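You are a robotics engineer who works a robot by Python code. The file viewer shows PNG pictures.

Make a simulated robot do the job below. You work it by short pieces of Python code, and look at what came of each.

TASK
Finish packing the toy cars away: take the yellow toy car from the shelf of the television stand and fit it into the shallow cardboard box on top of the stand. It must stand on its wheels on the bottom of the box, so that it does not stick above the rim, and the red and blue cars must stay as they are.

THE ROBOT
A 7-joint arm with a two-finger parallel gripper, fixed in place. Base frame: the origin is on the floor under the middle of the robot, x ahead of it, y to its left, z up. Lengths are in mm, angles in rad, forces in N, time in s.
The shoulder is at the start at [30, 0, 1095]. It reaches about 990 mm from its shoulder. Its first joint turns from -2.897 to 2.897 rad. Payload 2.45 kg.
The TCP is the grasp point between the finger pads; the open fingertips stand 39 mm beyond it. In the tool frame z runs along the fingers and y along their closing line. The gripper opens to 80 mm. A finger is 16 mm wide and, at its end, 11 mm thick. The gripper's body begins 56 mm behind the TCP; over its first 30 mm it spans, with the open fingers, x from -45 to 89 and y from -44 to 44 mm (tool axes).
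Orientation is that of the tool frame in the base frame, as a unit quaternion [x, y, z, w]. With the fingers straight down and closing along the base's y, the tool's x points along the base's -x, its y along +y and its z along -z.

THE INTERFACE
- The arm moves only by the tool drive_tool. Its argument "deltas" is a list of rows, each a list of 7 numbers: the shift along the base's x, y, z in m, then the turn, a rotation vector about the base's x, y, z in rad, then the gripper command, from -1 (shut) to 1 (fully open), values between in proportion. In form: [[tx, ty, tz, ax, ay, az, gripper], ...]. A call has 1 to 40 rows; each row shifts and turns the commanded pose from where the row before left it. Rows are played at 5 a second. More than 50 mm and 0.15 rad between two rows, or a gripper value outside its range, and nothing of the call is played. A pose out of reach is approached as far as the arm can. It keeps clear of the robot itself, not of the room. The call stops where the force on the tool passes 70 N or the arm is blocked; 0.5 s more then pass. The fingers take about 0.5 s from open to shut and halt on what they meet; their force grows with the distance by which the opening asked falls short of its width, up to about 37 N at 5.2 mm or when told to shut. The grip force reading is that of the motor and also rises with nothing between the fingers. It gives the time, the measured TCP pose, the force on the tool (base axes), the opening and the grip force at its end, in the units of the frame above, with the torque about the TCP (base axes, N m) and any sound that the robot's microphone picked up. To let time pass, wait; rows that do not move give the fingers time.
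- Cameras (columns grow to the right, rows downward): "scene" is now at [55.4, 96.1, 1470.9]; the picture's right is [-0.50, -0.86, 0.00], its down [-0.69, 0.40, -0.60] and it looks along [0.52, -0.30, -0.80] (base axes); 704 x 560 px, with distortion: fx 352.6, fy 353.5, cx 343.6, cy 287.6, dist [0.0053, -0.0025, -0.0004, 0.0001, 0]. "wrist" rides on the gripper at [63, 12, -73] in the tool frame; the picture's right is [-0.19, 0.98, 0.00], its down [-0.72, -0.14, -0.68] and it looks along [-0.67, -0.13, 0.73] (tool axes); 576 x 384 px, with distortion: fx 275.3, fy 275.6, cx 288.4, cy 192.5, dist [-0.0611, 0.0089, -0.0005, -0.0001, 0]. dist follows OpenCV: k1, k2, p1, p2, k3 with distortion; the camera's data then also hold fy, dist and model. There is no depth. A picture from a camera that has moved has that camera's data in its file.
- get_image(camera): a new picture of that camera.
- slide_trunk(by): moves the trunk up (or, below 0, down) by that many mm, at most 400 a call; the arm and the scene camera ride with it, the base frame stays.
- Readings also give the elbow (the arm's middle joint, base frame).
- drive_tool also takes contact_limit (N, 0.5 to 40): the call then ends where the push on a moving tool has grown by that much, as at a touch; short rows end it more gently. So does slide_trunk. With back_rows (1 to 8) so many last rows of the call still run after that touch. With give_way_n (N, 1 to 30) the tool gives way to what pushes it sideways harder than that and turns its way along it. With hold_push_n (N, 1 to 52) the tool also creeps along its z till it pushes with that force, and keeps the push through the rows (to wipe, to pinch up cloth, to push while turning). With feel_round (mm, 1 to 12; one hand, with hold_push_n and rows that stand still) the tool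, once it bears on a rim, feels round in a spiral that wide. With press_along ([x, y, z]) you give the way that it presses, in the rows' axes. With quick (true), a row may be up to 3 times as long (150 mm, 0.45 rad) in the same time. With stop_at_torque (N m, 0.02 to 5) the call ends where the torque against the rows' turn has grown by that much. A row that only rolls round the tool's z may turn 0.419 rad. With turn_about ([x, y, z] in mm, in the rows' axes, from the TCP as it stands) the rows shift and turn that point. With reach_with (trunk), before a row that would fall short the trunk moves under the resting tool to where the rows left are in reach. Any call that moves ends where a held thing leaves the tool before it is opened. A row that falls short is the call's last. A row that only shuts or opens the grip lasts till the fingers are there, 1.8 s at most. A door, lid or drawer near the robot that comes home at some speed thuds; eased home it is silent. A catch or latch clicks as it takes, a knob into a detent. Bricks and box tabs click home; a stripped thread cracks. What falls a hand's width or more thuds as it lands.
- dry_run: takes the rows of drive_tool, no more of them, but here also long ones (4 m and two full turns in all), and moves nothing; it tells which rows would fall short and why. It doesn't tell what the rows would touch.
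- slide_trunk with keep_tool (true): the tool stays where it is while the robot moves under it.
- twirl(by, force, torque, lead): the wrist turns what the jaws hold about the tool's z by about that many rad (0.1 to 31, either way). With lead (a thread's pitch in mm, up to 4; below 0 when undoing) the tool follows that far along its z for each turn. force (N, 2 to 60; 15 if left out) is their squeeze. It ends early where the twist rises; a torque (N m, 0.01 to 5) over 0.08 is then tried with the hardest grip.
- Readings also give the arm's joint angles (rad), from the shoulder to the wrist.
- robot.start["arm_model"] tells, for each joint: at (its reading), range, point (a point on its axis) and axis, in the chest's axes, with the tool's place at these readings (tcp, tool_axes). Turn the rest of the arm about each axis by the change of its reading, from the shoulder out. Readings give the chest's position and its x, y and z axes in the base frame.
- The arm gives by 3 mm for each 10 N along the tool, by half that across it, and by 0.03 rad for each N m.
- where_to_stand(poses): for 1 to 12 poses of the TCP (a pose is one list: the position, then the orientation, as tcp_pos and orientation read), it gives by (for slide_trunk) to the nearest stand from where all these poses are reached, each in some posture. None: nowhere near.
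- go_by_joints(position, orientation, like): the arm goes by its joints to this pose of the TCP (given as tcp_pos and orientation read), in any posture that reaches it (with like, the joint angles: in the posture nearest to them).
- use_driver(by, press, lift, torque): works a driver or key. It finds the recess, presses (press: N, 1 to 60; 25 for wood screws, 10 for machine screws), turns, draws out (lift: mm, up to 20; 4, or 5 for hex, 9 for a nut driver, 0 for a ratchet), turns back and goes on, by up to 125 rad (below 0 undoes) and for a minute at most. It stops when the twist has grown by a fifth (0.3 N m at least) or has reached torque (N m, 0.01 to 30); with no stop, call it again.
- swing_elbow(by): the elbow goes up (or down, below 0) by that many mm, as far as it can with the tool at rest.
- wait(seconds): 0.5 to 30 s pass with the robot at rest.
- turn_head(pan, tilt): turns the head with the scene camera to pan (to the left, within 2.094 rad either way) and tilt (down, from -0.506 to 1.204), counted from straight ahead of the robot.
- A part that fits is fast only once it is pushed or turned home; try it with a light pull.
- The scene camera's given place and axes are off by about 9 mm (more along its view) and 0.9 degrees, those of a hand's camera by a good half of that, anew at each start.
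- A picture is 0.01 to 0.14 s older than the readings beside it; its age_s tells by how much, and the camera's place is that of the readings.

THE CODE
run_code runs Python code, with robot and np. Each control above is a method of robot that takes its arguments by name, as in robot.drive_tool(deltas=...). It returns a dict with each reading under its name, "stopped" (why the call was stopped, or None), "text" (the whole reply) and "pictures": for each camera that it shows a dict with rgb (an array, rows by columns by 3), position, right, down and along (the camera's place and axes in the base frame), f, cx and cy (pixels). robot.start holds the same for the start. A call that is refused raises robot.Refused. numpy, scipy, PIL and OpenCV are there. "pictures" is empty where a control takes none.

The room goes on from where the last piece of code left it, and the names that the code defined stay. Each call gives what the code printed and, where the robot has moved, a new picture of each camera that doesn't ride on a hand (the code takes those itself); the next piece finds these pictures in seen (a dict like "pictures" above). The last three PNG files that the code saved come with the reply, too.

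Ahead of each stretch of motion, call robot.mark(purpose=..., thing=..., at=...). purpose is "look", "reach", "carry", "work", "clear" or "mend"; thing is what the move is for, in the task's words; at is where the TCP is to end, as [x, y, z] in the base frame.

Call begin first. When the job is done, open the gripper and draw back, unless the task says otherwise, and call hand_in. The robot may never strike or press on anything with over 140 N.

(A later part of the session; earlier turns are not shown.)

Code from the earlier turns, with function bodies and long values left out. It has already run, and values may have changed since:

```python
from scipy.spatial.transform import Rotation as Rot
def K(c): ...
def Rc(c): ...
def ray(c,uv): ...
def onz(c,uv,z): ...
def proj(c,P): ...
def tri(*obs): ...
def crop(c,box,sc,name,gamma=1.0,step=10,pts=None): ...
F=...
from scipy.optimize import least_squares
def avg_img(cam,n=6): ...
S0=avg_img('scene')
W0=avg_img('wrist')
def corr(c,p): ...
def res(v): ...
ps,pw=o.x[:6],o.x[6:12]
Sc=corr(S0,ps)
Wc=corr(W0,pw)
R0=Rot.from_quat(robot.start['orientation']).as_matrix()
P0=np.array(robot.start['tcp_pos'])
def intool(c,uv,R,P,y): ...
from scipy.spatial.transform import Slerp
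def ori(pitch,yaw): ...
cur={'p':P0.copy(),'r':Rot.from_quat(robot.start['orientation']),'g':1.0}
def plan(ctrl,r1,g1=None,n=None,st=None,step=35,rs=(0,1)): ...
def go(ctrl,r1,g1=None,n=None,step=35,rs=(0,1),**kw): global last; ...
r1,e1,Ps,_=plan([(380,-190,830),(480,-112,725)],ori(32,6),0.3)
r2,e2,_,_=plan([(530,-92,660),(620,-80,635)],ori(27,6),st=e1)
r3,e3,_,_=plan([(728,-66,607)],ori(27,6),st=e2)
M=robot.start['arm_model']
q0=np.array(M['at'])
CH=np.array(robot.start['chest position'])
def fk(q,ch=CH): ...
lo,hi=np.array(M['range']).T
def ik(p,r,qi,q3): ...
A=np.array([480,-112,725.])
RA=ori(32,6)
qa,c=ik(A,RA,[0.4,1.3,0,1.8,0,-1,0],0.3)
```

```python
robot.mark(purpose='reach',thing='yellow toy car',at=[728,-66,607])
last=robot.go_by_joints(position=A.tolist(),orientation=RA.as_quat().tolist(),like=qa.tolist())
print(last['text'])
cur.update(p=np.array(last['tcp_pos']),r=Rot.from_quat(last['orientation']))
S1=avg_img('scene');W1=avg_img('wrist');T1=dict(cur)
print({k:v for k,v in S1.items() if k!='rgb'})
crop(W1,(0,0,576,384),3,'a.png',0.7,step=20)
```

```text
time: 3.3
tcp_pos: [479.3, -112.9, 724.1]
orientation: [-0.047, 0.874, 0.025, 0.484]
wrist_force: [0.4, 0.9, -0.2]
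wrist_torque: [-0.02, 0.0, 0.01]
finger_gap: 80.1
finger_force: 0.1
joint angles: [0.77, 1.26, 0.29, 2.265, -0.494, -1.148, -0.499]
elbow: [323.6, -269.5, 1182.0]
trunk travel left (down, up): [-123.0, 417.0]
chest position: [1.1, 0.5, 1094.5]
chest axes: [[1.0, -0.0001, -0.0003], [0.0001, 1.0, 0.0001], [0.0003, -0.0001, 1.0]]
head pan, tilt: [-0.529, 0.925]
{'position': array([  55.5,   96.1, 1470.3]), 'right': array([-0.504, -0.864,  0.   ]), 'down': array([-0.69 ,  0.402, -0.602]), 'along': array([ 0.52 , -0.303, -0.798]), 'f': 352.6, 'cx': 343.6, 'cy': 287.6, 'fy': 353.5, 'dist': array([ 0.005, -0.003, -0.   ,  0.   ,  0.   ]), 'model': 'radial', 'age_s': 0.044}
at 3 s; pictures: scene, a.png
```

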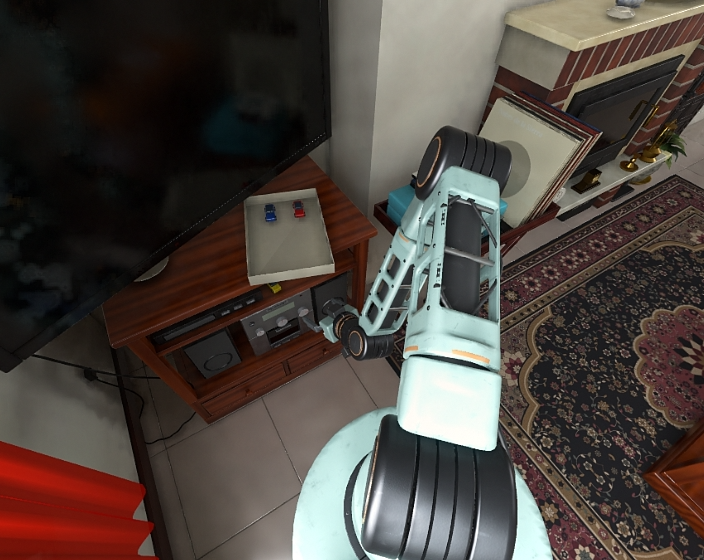

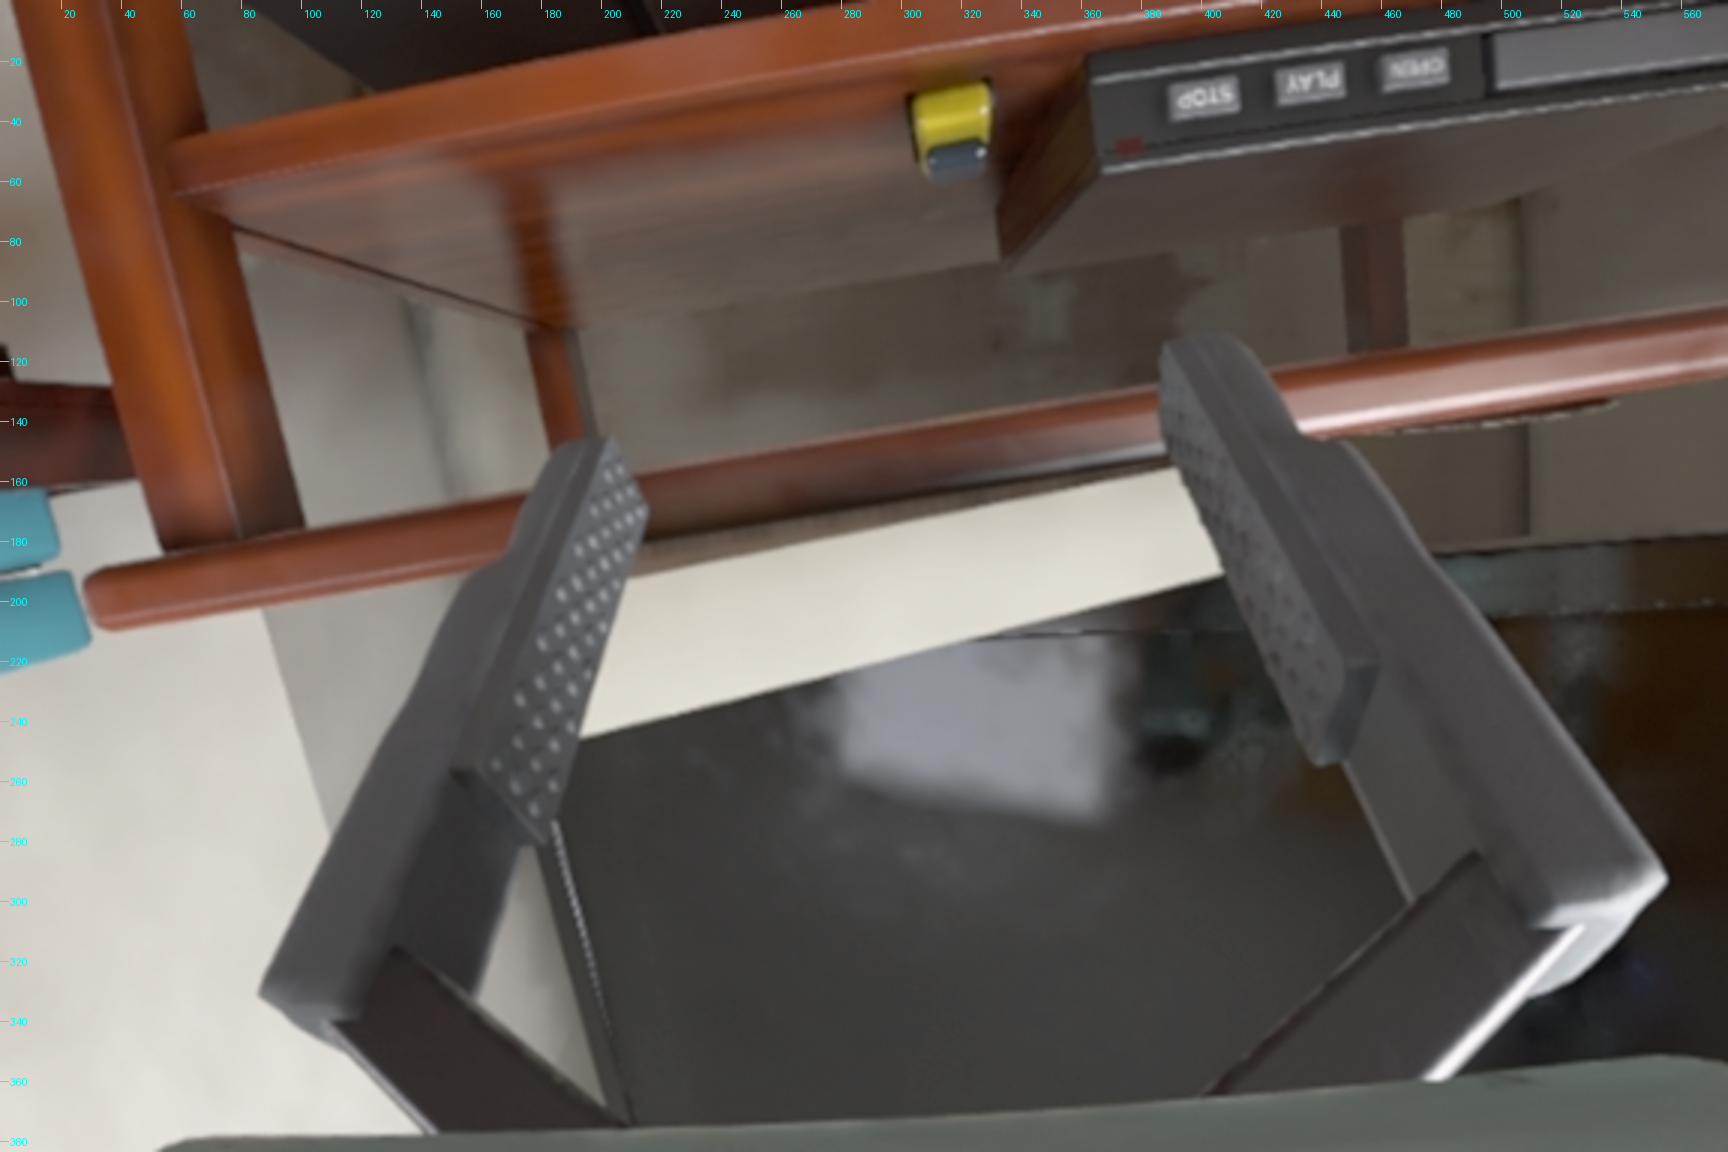

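```python
crop(W1,(285,10,395,80),12,'a.png',0.7,step=5)
Rt=T1['r'].as_matrix();Pt=T1['p']
tp=[(0,45,39),(0,-45,39),(0,45,29),(0,-45,29),(-45,0,-56),(-45,0,-86),(-25,44,-56),(25,44,-56),(-25,-44,-56),(63,12,-73),(0,0,-204)]
crop(S1,(295,285,405,375),11,'b.png',0.7,pts=proj(corr(S1,ps),[Pt+Rt@np.array(t) for t in tp]))
crop(S1,(295,285,405,375),11,'c.png',0.6)
W1c=corr(W1,pw)
for k,uv in {'dvd b1':(401,32),'dvd b2':(436.5,27),'shelf r':(58.5,64.5),'top fr':(31,207)}.items():
    print(k,tri((Sc,F[k][0]),(Wc,F[k][1]),(W1c,uv)),tri((W0,F[k][1]),(W1,uv)))
```

```text
dvd b1 (array([705. ,  25.8, 610. ]), [1.3, 3.2, 3.6]) (array([711.8,  33.6, 607.7]), [2.1, 2.1])
dvd b2 (array([706. ,  65.8, 610. ]), [0.9, 3.1, 3.4]) (array([714. ,  75.6, 607.3]), [2.4, 2.4])
shelf r (array([ 693.6, -344.3,  582.6]), [1.9, 1.5, 1.0]) (array([ 693.8, -344.9,  583.6]), [1.7, 1.7])
top fr (array([ 667. , -397.8,  729.3]), [2.5, 1.8, 1.3]) (array([ 664.3, -398.7,  731.2]), [1.5, 1.5])
at 3 s; pictures: a.png, b.png, c.png
```

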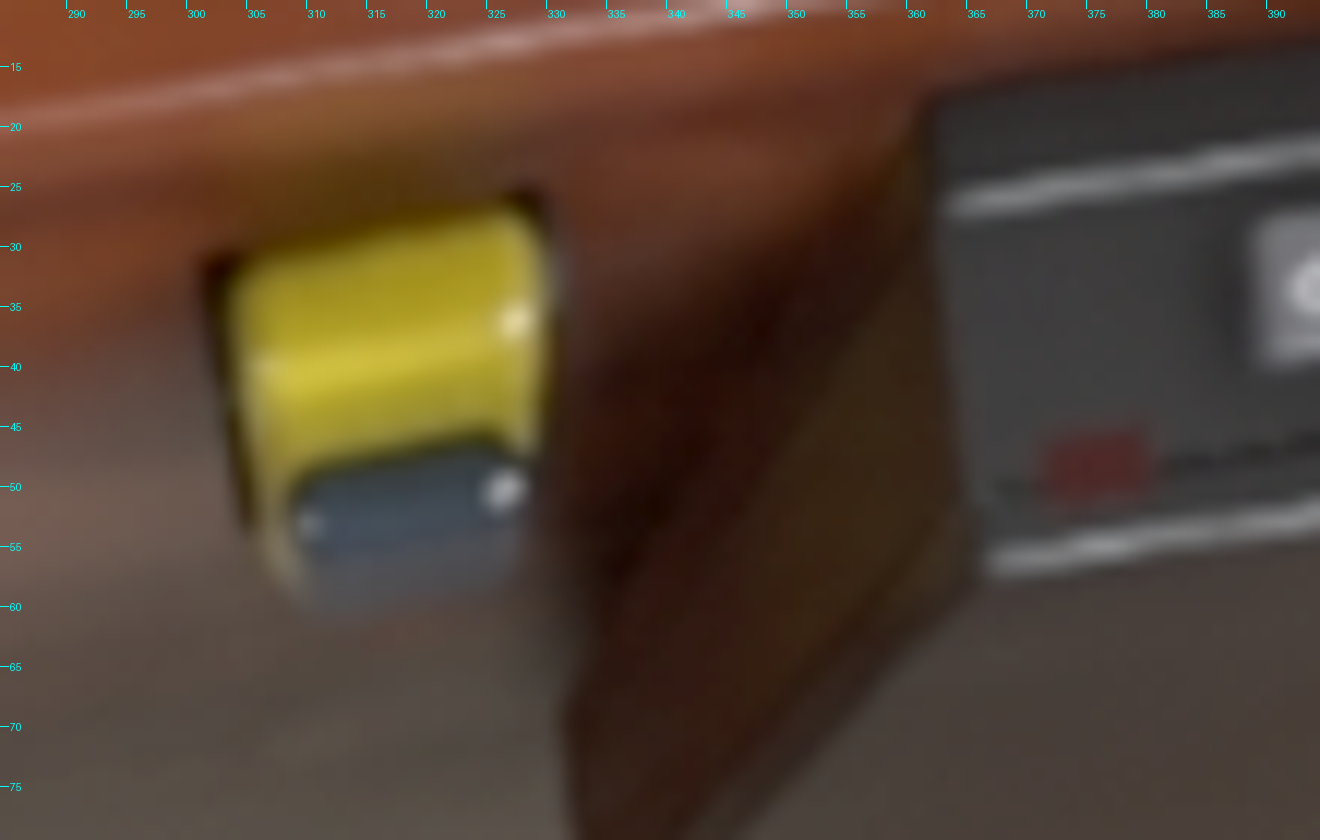

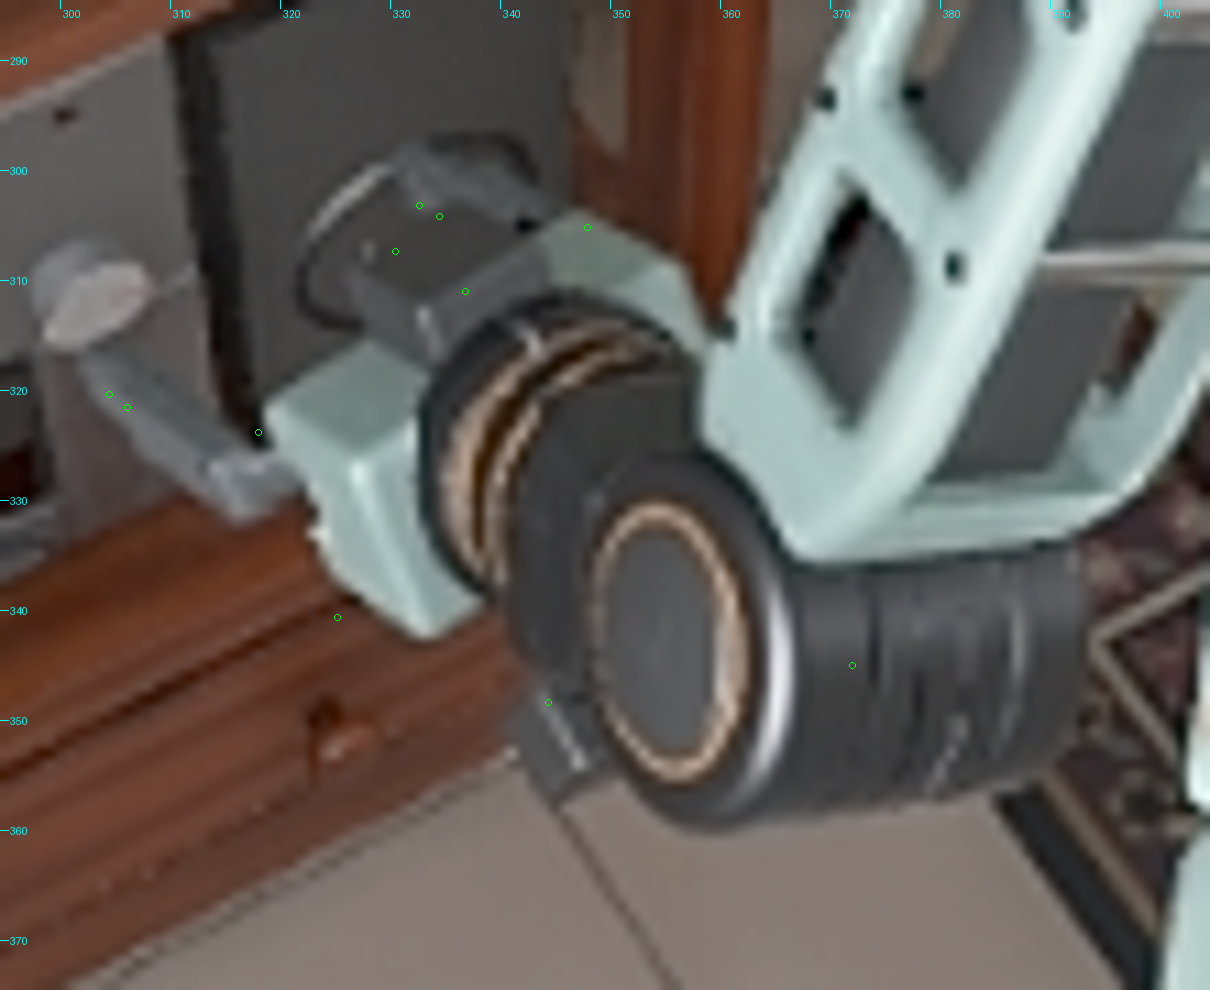

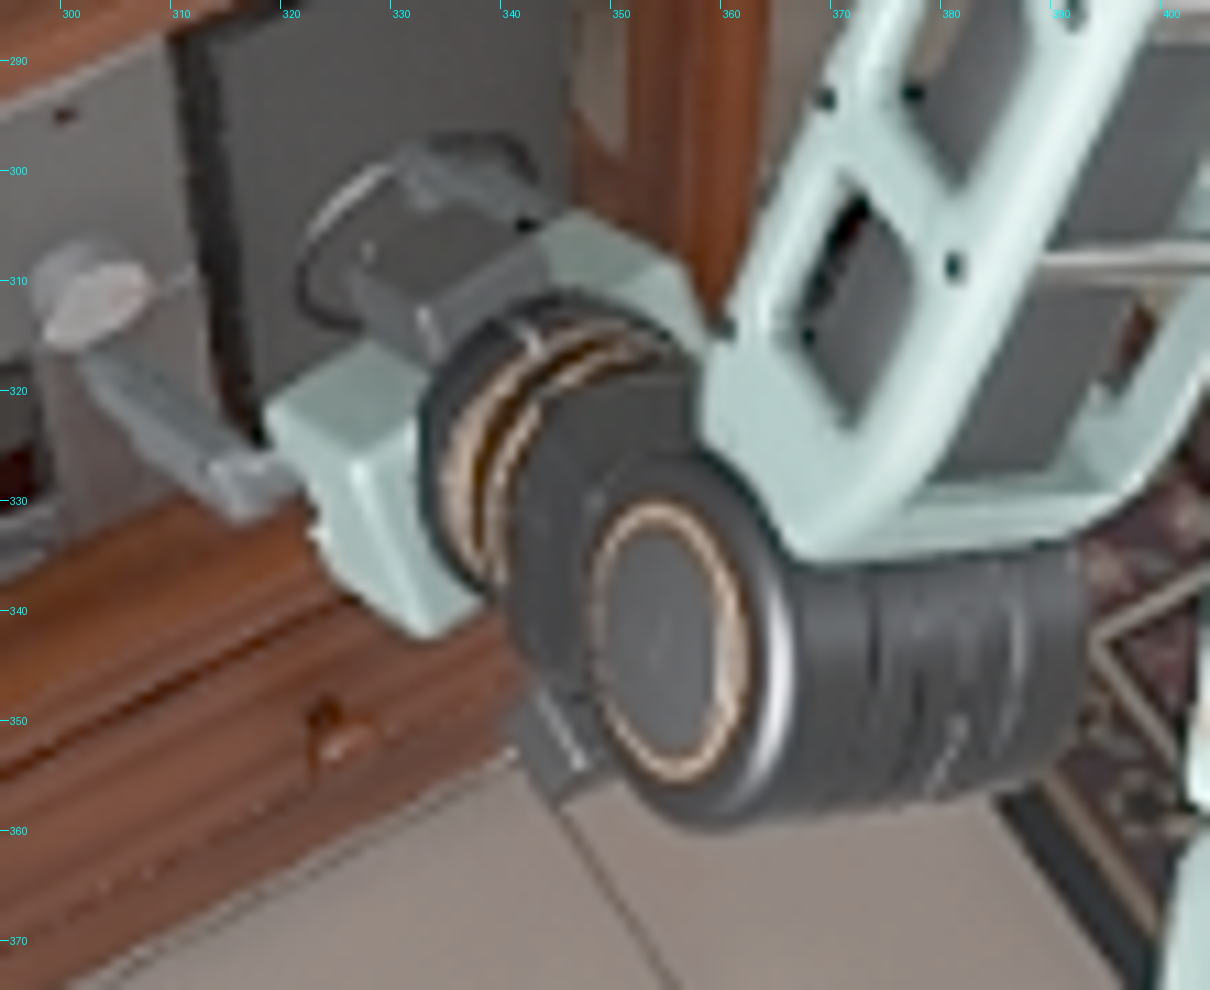

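```python
CAM={'S0':(S0,0),'W0':(W0,1),'W1':(W1,1),'S1':(S1,0)}
OB={k:{'S0':v[0],'W0':v[1]} for k,v in F.items() if k not in('spk l','spk r','top fr','red hood','blue hood')}
OB['dvd b1']['W1']=(400.7,32.3);OB['dvd b2']['W1']=(436.3,27.3);OB['shelf r']['W1']=(58.5,64.5)
OB['dvd b3']={'S0':(224.8,312.3),'W0':(524,181.7),'W1':(471,22.5)}
OB['car hl']={'S0':(273.8,290.7),'W1':(327.5,36)};OB['car hr']={'S0':(280,287.3),'W1':(306.3,39.8)}
OB['cab l']={'S0':(271.2,284.7),'W1':(326.5,50.2)}
OB['dvd bot']={'S0':(262.3,298.8),'W1':(361.8,17.5)}
KN=[('S1',Pt+Rt@np.array([0,0,-204.]),(370,342.5),1.5),('S1',Pt+Rt@np.array([0,45,36.]),(302.5,317.5),1.2),('S1',Pt+Rt@np.array([0,-45,36.]),(331,300),1.2),('S0',P0+R0@np.array([0,45,36.]),(434.7,283.5),1.2)]
EQ=[('box nr top','box nl top'),('box nr top','box fr top'),('box nr bot','box nl bot'),('knob r','knob l'),('st tl','st tr'),('dvd b1','dvd b2'),('dvd b1','dvd b3'),('shelf r','dvd bot')]
def BA(show=True):
    global ps,pw,D
    nm=list(OB);X0=np.array([tri(*[(CAM[c][0],uv) for c,uv in OB[k].items()])[0] for k in nm]);cn=list(CAM)
    def cams(v): return {c:corr(CAM[c][0],v[6*CAM[c][1]:6*CAM[c][1]+6]+v[12+6*i:18+6*i]) for i,c in enumerate(cn)}
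    n0=12+6*len(cn)
    def res(v):
        C=cams(v);D=dict(zip(nm,v[n0:].reshape(-1,3)));r=[]
        for c in cn:
            ks=[k for k in nm if c in OB[k]]
            if ks:
                e=(proj(C[c],[D[k] for k in ks])-np.array([OB[k][c] for k in ks])).ravel()/0.7
                r.append(np.sign(e)*np.sqrt(8*(np.sqrt(1+e*e/4)-1)))
        for c,P,uv,s in KN:r.append((proj(C[c],P)[0]-uv)/s)
        r+= [v[:3]/np.array([5,5,10]),v[3:6]/0.009,v[6:9]/np.array([3,3,6]),v[9:12]/0.006,(v[12:n0].reshape(-1,6)/np.array([.7,.7,.7,.0015,.0015,.0015])).ravel()]
        r.append([D[k][2]/3 for k in ['f1','f2','f3','f4','f5']]);r.append([(D[a][2]-D[b][2]) for a,b in EQ])
        if 'extra' in globals(): r.append(extra(C,D))
        return np.concatenate(r)
    o=least_squares(res,np.r_[np.zeros(n0),X0.ravel()],x_scale='jac',max_nfev=40)
    ps,pw=o.x[:6],o.x[6:12];D=dict(zip(nm,o.x[n0:].reshape(-1,3)))
    sd=np.sqrt(np.diag(np.linalg.inv(o.jac.T@o.jac)))
    print(ps,pw,sd[6:12],o.cost)
    if show:
        for k,s in zip(nm,sd[n0:].reshape(-1,3)):print(k,D[k].round(1),s.round(1))
    return cams(o.x)
C=BA()
for uv in [(203.5,144.5),(215.5,170),(159,256),(182,280)]: print(intool(C['W0'],uv,R0,P0,-40))
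for uv in [(387,115),(386,145),(448,220),(437.5,253)]: print(intool(C['W0'],uv,R0,P0,40))
def onx(c,uv,x):
    o,d=ray(c,uv); return o+d*(x-o[0])/d[0]
print([onx(C['W1'],uv,668).round(0) for uv in [(300,142),(300,166),(460,117),(460,141),(100,175.5),(100,197)]])
```

```text
[  6.251  -0.502 -24.262  -0.007   0.01   -0.003] [-0.959 -3.845  1.078  0.003 -0.    -0.009] [2.263 1.806 2.032 0.004 0.003 0.004] 13.564225949772348
box nr top [ 583.3 -198.8  769.2] [2.7 2.3 2.5]
box nr bot [ 580.5 -199.   732.9] [2.8 2.3 2.7]
box nl top [654.4  17.3 769.1] [3.4 2.7 2.4]
box nl bot [654.7  19.5 732.9] [3.4 2.7 2.6]
box fr top [ 890.1 -306.1  769.1] [5.3 3.1 2.6]
shelf r [ 687.  -342.9  582.4] [2.7 3.1 2.7]
led [ 725.2 -142.5  488.1] [5.3 3.  6. ]
dvd b1 [700.   27.4 606.3] [3.3 2.7 2.2]
dvd b2 [700.7  67.5 606.2] [3.4 2.9 2.3]
knob r [ 657.5 -187.3  130.5] [5.2 3.9 7. ]
knob l [656.5 159.  130.5] [5.2 4.8 7. ]
f1 [ 673.  -381.4    0.2] [5.1 4.4 3. ]
f2 [670.4 353.2   0.6] [5.1 5.2 2.9]
f3 [ 669.9 -280.8   -0.2] [5.  4.3 2.9]
f4 [665.3 123.8   1.1] [4.9 4.6 2.9]
f5 [ 665.3 -441.1   -0.2] [5.1 4.4 3. ]
st tl [729.9  75.5 499.9] [4.3 3.4 4. ]
st tr [ 731.6 -180.8  499.9] [4.2 3.  4.1]
tv [1064.6 -461.6  812.5] [9.3 4.6 4.4]
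dvd b3 [700.2 106.7 606. ] [3.3 3.2 2.2]
car hl [707.  -50.4 597.1] [4.5 2.5 2.7]
car hr [710.4 -73.5 596.4] [4.6 2.4 2.8]
cab l [725.  -50.5 606.5] [4.5 2.5 2.7]
dvd bot [708.3 -10.  582.6] [4.  2.6 2.7]
[  8.2 -40.   31.7]
[ -6.5 -40.   32. ]
[  7.2 -40.  -25.9]
[ -7.5 -40.  -25.3]
[ 6.1 40.  35.2]
[-8.5 40.  34.4]
[  8.2  40.  -25.3]
[ -6.5  40.  -25.3]
[array([668., -99., 706.]), array([ 668., -102.,  730.]), array([668.,  67., 705.]), array([668.,  65., 730.]), array([ 668., -313.,  707.]), array([ 668., -320.,  729.])]
at 3 s; pictures: none, as the robot has not moved
```

```python
robot.mark(purpose='reach',thing='yellow toy car',at=[710,-62,612])
go([(520,-90,650),(612,-75.5,630)],ori(27,8),0.3)
S2=avg_img('scene');W2=avg_img('wrist');T2=dict(cur)
crop(W2,(0,0,576,384),3,'a.png',0.7,step=20)
crop(S2,(245,250,365,350),10,'b.png',0.7)
```

```text
time: 5.4
tcp_pos: [612.4, -75.7, 630.3]
orientation: [-0.059, 0.852, 0.037, 0.519]
wrist_force: [-0.3, 0.0, 0.3]
wrist_torque: [0.02, -0.03, -0.02]
finger_gap: 52.1
finger_force: 0.2
joint angles: [0.599, 1.522, 0.354, 1.768, -0.478, -1.011, -0.429]
elbow: [375.2, -216.2, 1077.2]
joints allow a turn about the tool's z of: [4.538, -4.189]
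trunk travel left (down, up): [-123.0, 417.0]
chest position: [1.1, 0.5, 1094.5]
chest axes: [[1.0, -0.0001, -0.0003], [0.0001, 1.0, 0.0001], [0.0003, -0.0001, 1.0]]
head pan, tilt: [-0.529, 0.925]
at 5 s; pictures: scene, a.png, b.png
```

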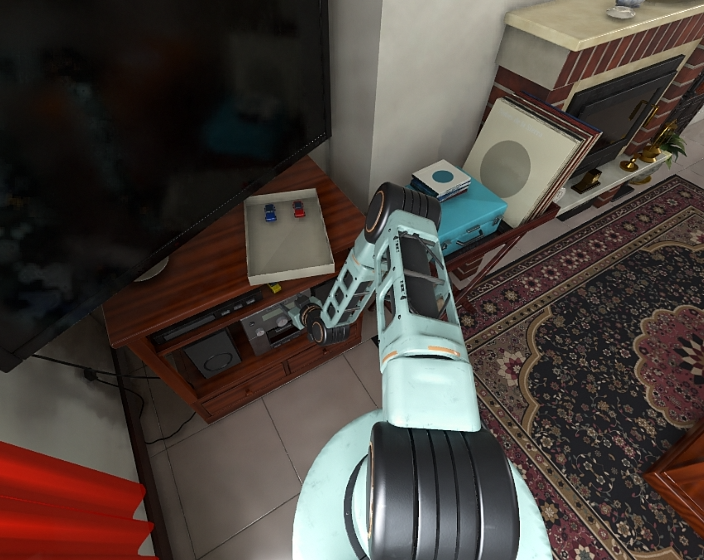

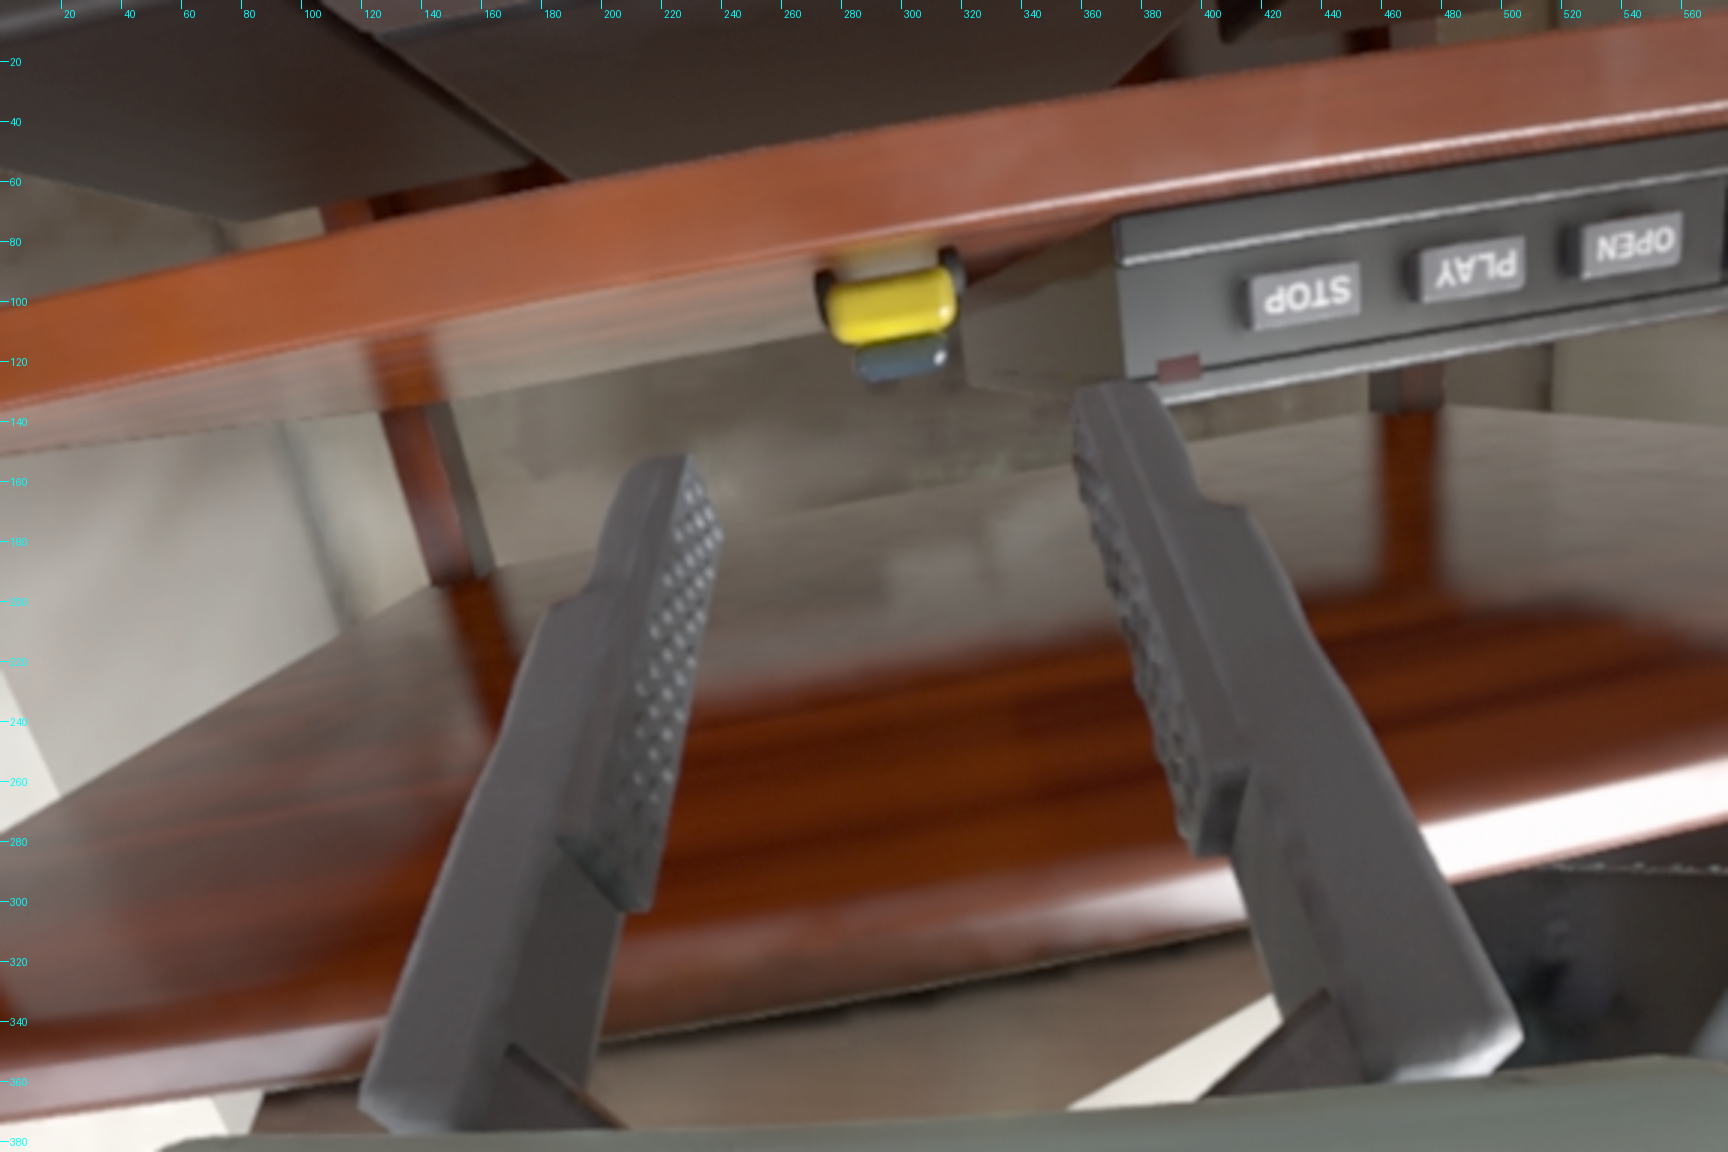

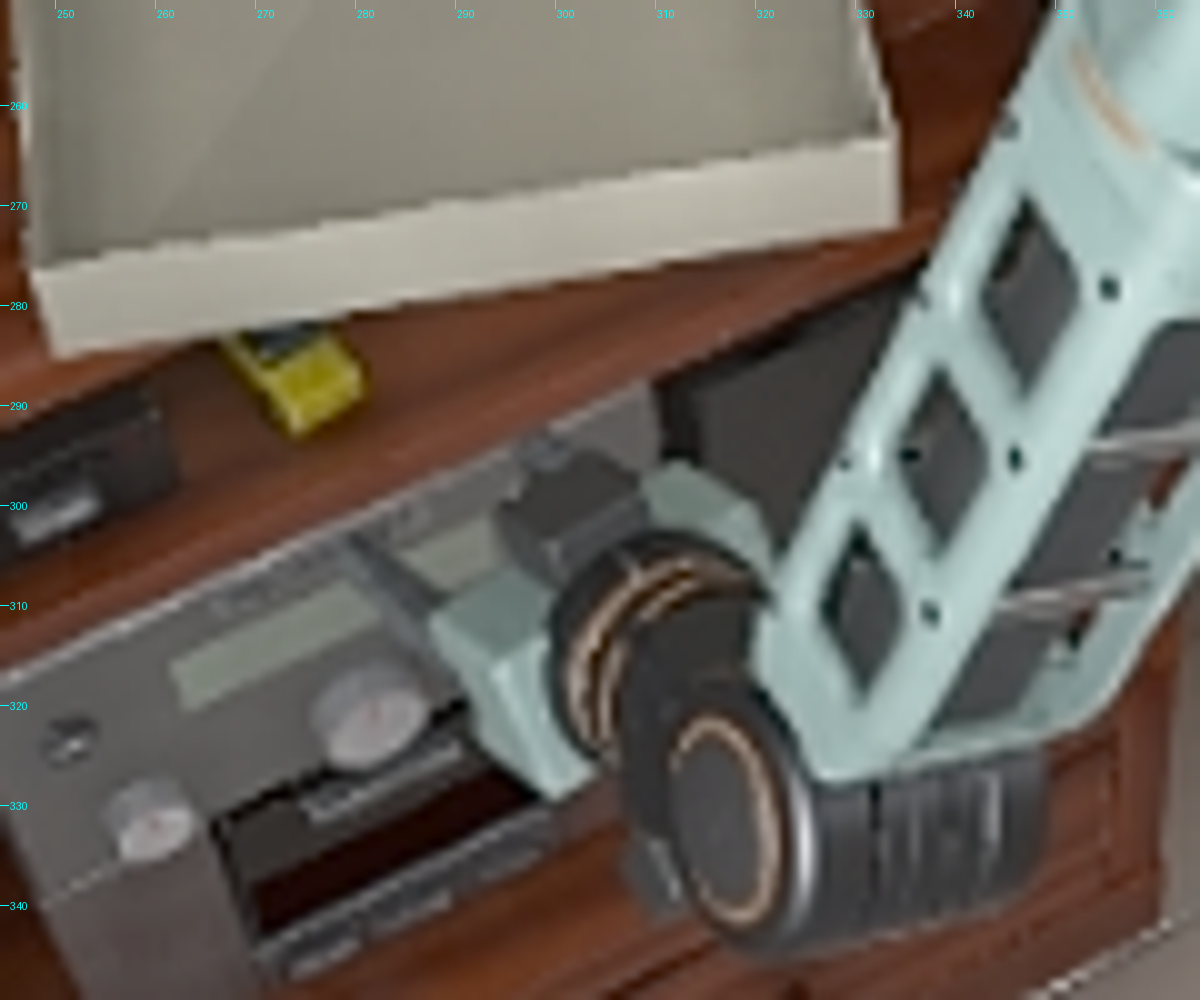

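```python
crop(W2,(260,65,410,140),10,'a.png',0.7,step=5)
crop(W2,(400,55,576,135),8,'b.png',0.7,step=5)
crop(W1,(360,5,500,65),10,'c.png',0.7,step=5)
R2=T2['r'].as_matrix();P2=T2['p']
W2c=corr(W2,pw)
for uv in [(229,151),(240.5,178),(192.5,279.5),(215.5,303)]: print(intool(W2c,uv,R2,P2,-26))
for uv in [(358,131),(357.5,158),(403,257),(397,284.5)]: print(intool(W2c,uv,R2,P2,26))
print(R2.T@(W2['position']-P2),Rt.T@(W1['position']-Pt))
```

```text
[  5.3 -26.   27.4]
[-10.6 -26.   28.3]
[  5.1 -26.  -32.5]
[-11.1 -26.  -31.5]
[12.6 26.  15.4]
[-1.1 26.  18.1]
[ 13.8  26.  -37.4]
[  1.1  26.  -36.8]
[ 63.165  12.351 -73.284] [ 62.603  13.664 -72.518]
at 5 s; pictures: a.png, b.png, c.png
```

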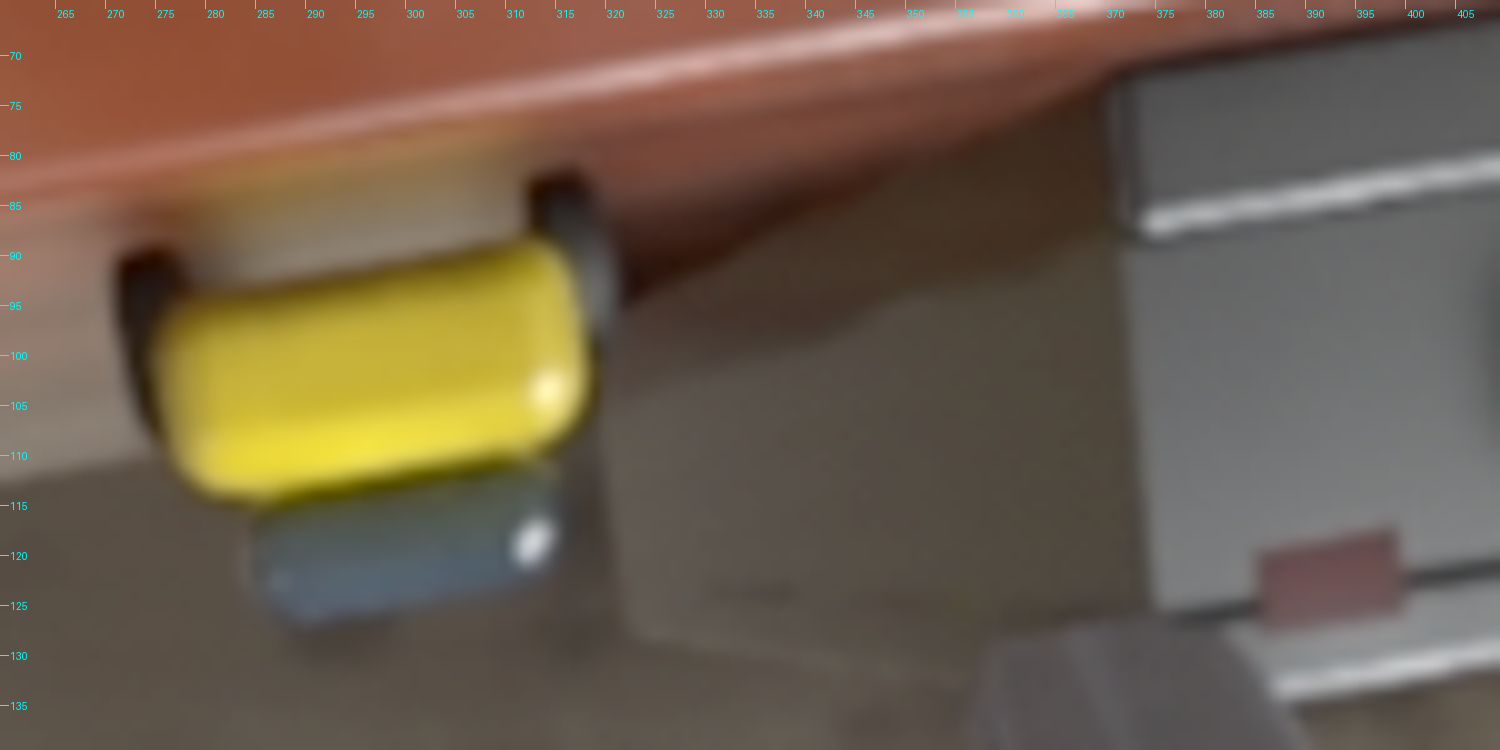

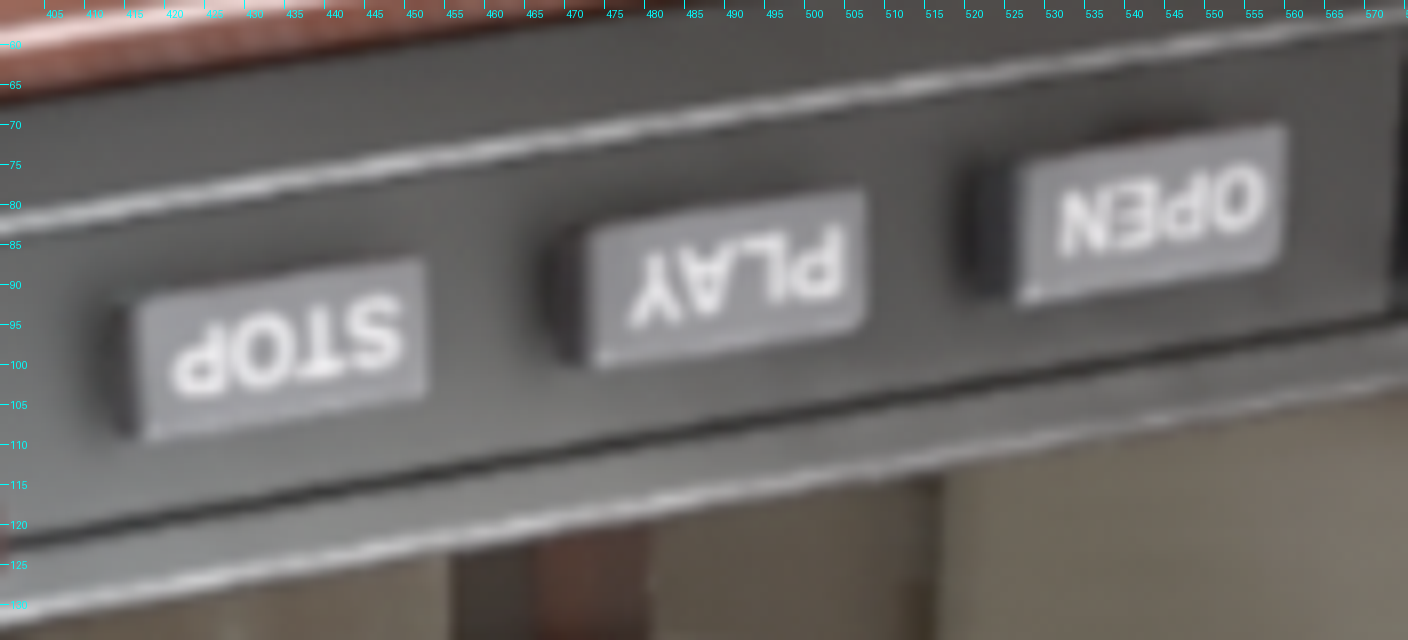

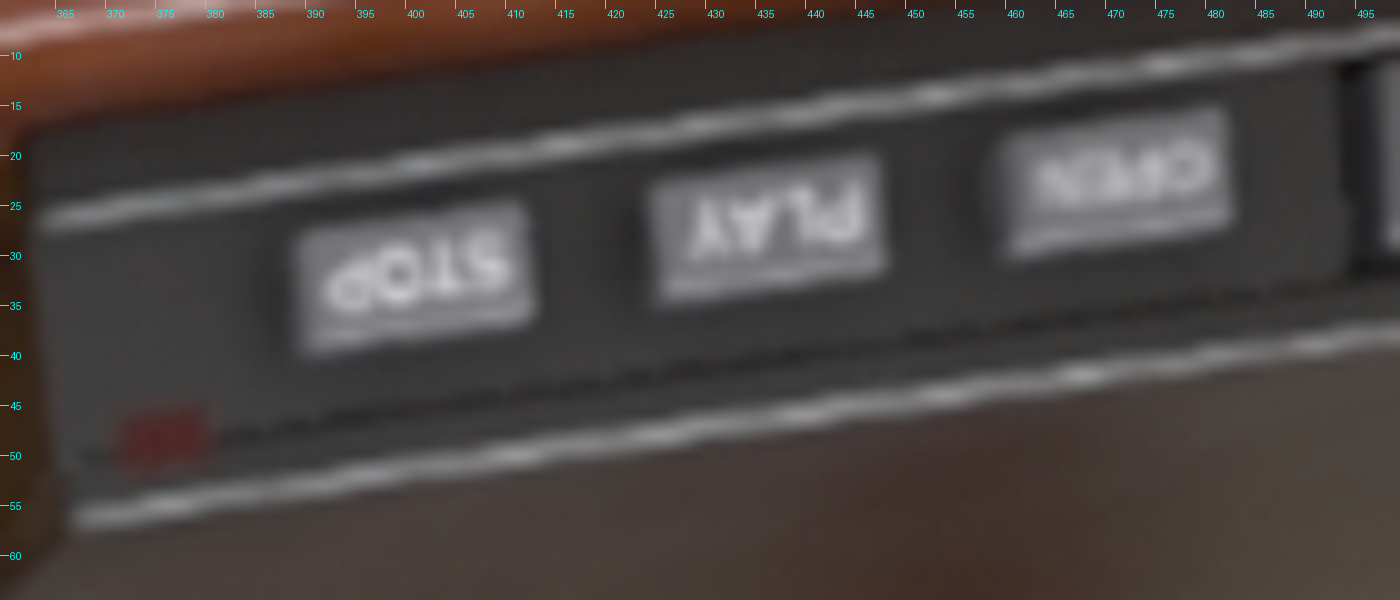

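```python
CAM.update({'W2':(W2,1),'S2':(S2,0)})
OB['dvd b1'].update(W1=(401.2,31.6),W2=(435,97.7));OB['dvd b2'].update(W1=(437,26.4),W2=(491.7,88.8));OB['dvd b3'].update(W1=(472,21.8),W2=(544.5,80.8))
OB['dvd led']={'W1':(375.7,48.3),'W2':(392.5,122.4)}
OB['dvd bot']['W2']=(371,72)
OB['dvd ln']={'W1':(363.5,26.7),'W2':(373.5,86.9)}
OB['car hl']['W2']=(314.2,103.5);OB['cab l']['W2']=(312.7,118.6)
OB['cab r']={'W1':(310,53),'W2':(287.5,122.6)}
OB['wh l']={'W1':(328,25.3),'W2':(315,82)};OB['wh r']={'W1':(302.7,30.5),'W2':(274,89.6)}
OB['post r']={'W1':(175,109.5),'W2':(126.5,137)};OB['post r2']={'W1':(192,109),'W2':(149,133)}
KN=KN[:1]+[('S2',P2+R2@np.array([0,0,-204.]),(331,329.5),1.5)]
# camera-in-tool nominal
def camtool(p):
    c=dict(W2);R=R2.T@Rc(W2);c['position']=np.array([63.1,12.2,-73.2]);c['right'],c['down'],c['along']=R.T;return corr(c,p)
PADS={80:[(203.5,144.5),(215.5,170),(159,256),(182,280),(387,115),(386,145),(448,220),(437.5,253)],52:[(229,151),(240.5,178),(192.5,279.5),(215.5,303),(358,131),(357.5,158),(403,257),(397,284.5)]}
def padpts(g,L,l,w): return np.array([[sx*w,sy*g/2,z] for sy in(-1,1) for z in (L,L-l) for sx in (1,-1)])
def f(v):
    c=camtool(v[:6]);return np.r_[(proj(c,padpts(80+v[10],v[6],v[8],v[9]))-PADS[80]).ravel()/1.5,(proj(c,padpts(52+v[11],v[7],v[8],v[9]))-PADS[52]).ravel()/1.5,v[:3]/4,v[3:6]/.006,v[10]/1,v[11]/3]
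o=least_squares(f,np.r_[np.zeros(6),35,35,58,7.5,0,0],x_scale='jac');print(o.x,o.cost,o.fun.round(1))
C=BA()
c=camtool(pw)
for g in PADS: print(g,[onx(c,PADS[g][i],7.3).round(1) for i in (0,2,4,6)])
```

```text
[-2.418 -1.787 -1.657  0.002  0.     0.    30.286 21.571 57.971  7.169 -0.173  0.554] 5.582153296458485 [-0.1  0.6 -0.3  0.2 -0.2 -0.3 -0.7  0.3  0.2 -0.8 -0.  -1.2 -0.7  0.6 -0.3  0.   0.2  0.4 -0.4 -0.2  1.3 -0.7 -0.4 -0.  -0.1 -0.6  0.8  1.  -0.1 -0.4  0.5
  0.9 -0.6 -0.4 -0.4  0.3  0.1  0.  -0.2  0.2]
[  6.239   0.241 -26.929  -0.005   0.007  -0.002] [-0.219 -4.128  1.855  0.001  0.002 -0.007] [2.426 1.842 2.071 0.004 0.003 0.003] 12.24040326313046
box nr top [ 584.7 -197.   769.5] [2.6 2.6 2.3]
box nr bot [ 581.9 -197.2  733.1] [2.8 2.6 2.6]
box nl top [656.4  19.9 769.4] [3.  2.7 2.3]
box nl bot [656.8  22.2 733.2] [3.1 2.8 2.5]
box fr top [ 893.  -304.3  769.4] [5.  3.3 2.5]
shelf r [ 688.4 -340.8  583.2] [2.6 3.2 2.4]
led [ 727.7 -139.8  488.1] [5.1 3.2 5.8]
dvd b1 [702.5  30.4 606.2] [2.6 2.7 2. ]
dvd b2 [702.9  71.  606. ] [2.5 2.8 2. ]
knob r [ 660.5 -184.1  130.1] [5.1 3.9 7. ]
knob l [659.5 163.  130.1] [5.  4.6 6.9]
f1 [ 676.1 -378.1    0.2] [5.1 4.5 3. ]
f2 [673.5 357.9   0.6] [4.8 4.9 2.9]
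f3 [ 673.  -277.4   -0.2] [5.  4.4 2.9]
f4 [668.5 127.9   1. ] [4.8 4.5 2.9]
f5 [ 668.4 -437.8   -0.2] [5.1 4.5 3. ]
st tl [732.4  78.8 500.1] [4.  3.4 3.9]
st tr [ 734.  -178.2  500.1] [4.1 3.2 4. ]
tv [1068.3 -460.3  813. ] [8.8 4.5 4.1]
dvd b3 [702.7 110.4 606. ] [2.4 2.9 2. ]
car hl [709.9 -48.4 597.4] [3.1 2.5 2.1]
car hr [712.9 -71.6 596.9] [4.3 2.6 2.6]
cab l [727.4 -48.5 607.1] [3.1 2.6 2.1]
dvd bot [710.5  -8.  583.3] [3.2 2.6 2.1]
dvd led [709.2   3.1 618.1] [3.5 2.7 2. ]
dvd ln [711.3  -7.1 592.9] [4.  2.8 2.1]
cab r [729.1 -67.3 606.9] [3.9 2.6 2.1]
wh l [718.9 -44.5 583.1] [4.3 2.6 2.2]
wh r [722.4 -73.  583.2] [4.2 2.6 2.2]
post r [1074.6 -369.5  583.5] [12.7  6.8  3.5]
post r2 [1111.4 -339.6  582.9] [14.6  6.6  3.6]
80 [array([  7.3, -36.7,  32.3]), array([  7.3, -36.2, -25. ]), array([ 7.3, 41.1, 31.9]), array([  7.3,  42. , -23.9])]
52 [array([  7.3, -23.5,  23.7]), array([  7.3, -23.6, -33.5]), array([ 7.3, 28. , 23.4]), array([  7.3,  28.2, -33. ])]
at 5 s; pictures: none, as the robot has not moved
```

```python
KN=KN[:2]+[('S1',Pt+Rt@np.array([0,44,38.]),(302.5,317.5),1.2),('S1',Pt+Rt@np.array([0,-44,38.]),(331,300),1.2),('S0',P0+R0@np.array([0,44,38.]),(434.7,283.5),1.2),('S2',P2+R2@np.array([0,30,29.]),(280,304),1.2)]
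def extra(C,D):
    # mount correction recovered from the W2 camera
    R=Rc(W2);p=np.r_[R.T@(C['W2']['position']-W2['position']),Rot.from_matrix(R.T@Rc(C['W2'])).as_rotvec()]
    c=camtool(p)
    return np.r_[(proj(c,padpts(80,39,58,7.2))-PADS[80]).ravel()/2,(proj(c,padpts(52.5,30.3,58,7.2))-PADS[52]).ravel()/2]
C=BA()
def line3(c1,uvs1,c2,uvs2):
    # points of an edge seen in c2, on the plane the same edge spans in c1
    o,a=ray(c1,uvs1[0]);_,b=ray(c1,uvs1[1]);n=np.cross(a,b);out=[]
    for uv in uvs2:
        p,d=ray(c2,uv);out.append((p+d*((o-p)@n)/(d@n)).round(1))
    return out
print('box bottom edge',line3(C['W1'],[(209,192),(392,155)],C['W2'],[(356,369.5),(424,331)]))
print('box top edge',line3(C['W1'],[(193,246),(408,190.5)],C['S0'],[(333.9,263.1),(247.8,276.6)]),line3(C['W1'],[(193,246),(408,190.5)],C['W0'],[(409.5,222.5),(538.9,233.7)]))
print('top upper edge',line3(C['W1'],[(100,200.5),(560,126.5)],C['W2'],[(200,346.5),(415,306),(560,277)]))
print('top lower edge',[onx(C['W1'],uv,670).round(1) for uv in [(300,142),(460,117),(100,175.5)]])
```

```text
[  7.486   1.344 -24.958  -0.005   0.008   0.001] [-2.492 -7.358  4.417 -0.     0.002 -0.003] [0.692 0.721 0.706 0.003 0.002 0.002] 22.092422130045428
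box nr top [ 585.8 -199.2  766.6] [2.3 1.1 1.8]
box nr bot [ 583.1 -199.2  730.3] [2.4 1.2 2. ]
box nl top [658.8  18.4 766.6] [2.4 1.7 1.7]
box nl bot [659.2  20.7 730.4] [2.5 1.8 2. ]
box fr top [ 895.5 -307.5  766.5] [4.5 1.7 1.9]
shelf r [ 690.6 -341.8  580.1] [2.  1.6 1. ]
led [ 729.9 -141.6  485.2] [4.7 1.8 5.5]
dvd b1 [705.3  28.7 603.7] [1.9 1.2 0.6]
dvd b2 [705.9  69.4 603.6] [1.7 1.4 0.6]
knob r [ 662.6 -185.   128.3] [4.1 2.5 6.7]
knob l [662.8 162.3 128.3] [4.  3.5 6.7]
f1 [ 677.1 -378.4    0.2] [3.6 3.  3. ]
f2 [677.1 356.9   0.4] [3.3 3.5 2.8]
f3 [ 674.4 -278.    -0.3] [3.5 2.9 2.9]
f4 [671.3 126.9   0.9] [3.3 3.1 2.9]
f5 [ 669.1 -437.9   -0.2] [3.7 3.1 3. ]
st tl [735.3  77.4 497.6] [3.4 2.3 3.5]
st tr [ 735.8 -180.1  497.5] [3.6 1.7 3.6]
tv [1071.5 -464.7  810. ] [8.5 3.1 3.8]
dvd b3 [705.8 108.9 603.7] [1.6 1.6 0.7]
car hl [712.8 -49.8 594.6] [2.5 0.7 0.6]
car hr [715.  -73.2 594.5] [3.9 1.  1.6]
cab l [730.4 -49.9 604.3] [2.5 0.7 0.6]
dvd bot [713.6  -9.4 580.6] [2.5 1.  0.7]
dvd led [712.7   1.7 615.4] [2.9 1.3 0.6]
dvd ln [714.6  -8.4 590.3] [3.4 1.3 0.7]
cab r [732.8 -68.6 604. ] [3.4 0.6 0.7]
wh l [722.3 -45.8 580.3] [3.8 0.9 0.8]
wh r [726.1 -74.3 580.2] [3.7 0.6 0.8]
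post r [1082.5 -372.4  579.5] [12.4  6.   2.4]
post r2 [1119.5 -342.3  579.1] [14.3  5.9  2.5]
box bottom edge [array([632.3, -58.8, 729.2]), array([648. , -14.4, 729.2])]
box top edge [array([ 585.1, -198.9,  767.5]), array([659.2,  18.2, 766.5])] [array([ 584.6, -199.5,  767.5]), array([659. ,  18.8, 766.4])]
top upper edge [array([ 667.6, -149.9,  729.4]), array([669.1,  -9.4, 729.2]), array([666.2,  90.2, 728.6])]
top lower edge [array([670. , -99.1, 704.2]), array([670. ,  65.4, 703.9]), array([ 670. , -311.8,  704. ])]
at 5 s; pictures: none, as the robot has not moved
```

```python
RG=ori(29,7.6);G=np.array([728.6,-59.4,604.2])
robot.mark(purpose='reach',thing='yellow toy car',at=G.tolist())
go([(686,-65.1,611)],RG,0.13,n=7)
S3=avg_img('scene');W3=avg_img('wrist');T3=dict(cur)
W3c=corr(W3,pw)
crop(W3,(170,60,470,260),5,'a.png',0.7,pts=proj(W3c,[D[k] for k in ['wh l','wh r','car hl','cab l','cab r','dvd bot','dvd led','dvd ln']]))
crop(S3,(235,240,355,340),10,'b.png',0.7)
```

```text
time: 7.2
tcp_pos: [686.8, -64.0, 610.8]
orientation: [-0.057, 0.857, 0.034, 0.51]
wrist_force: [-0.8, -0.8, -0.1]
wrist_torque: [-0.02, 0.01, 0.0]
finger_gap: 45.0
finger_force: 0.0
joint angles: [0.513, 1.59, 0.398, 1.51, -0.433, -0.829, -0.393]
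elbow: [390.2, -186.1, 1050.6]
joints allow a turn about the tool's z of: [4.538, -4.189]
trunk travel left (down, up): [-123.0, 417.0]
chest position: [-0.2, 0.6, 1096.8]
chest axes: [[1.0, -0.0001, -0.0004], [0.0001, 1.0, 0.0], [0.0004, 0.0, 1.0]]
head pan, tilt: [-0.529, 0.925]
at 7 s; pictures: scene, a.png, b.png
```

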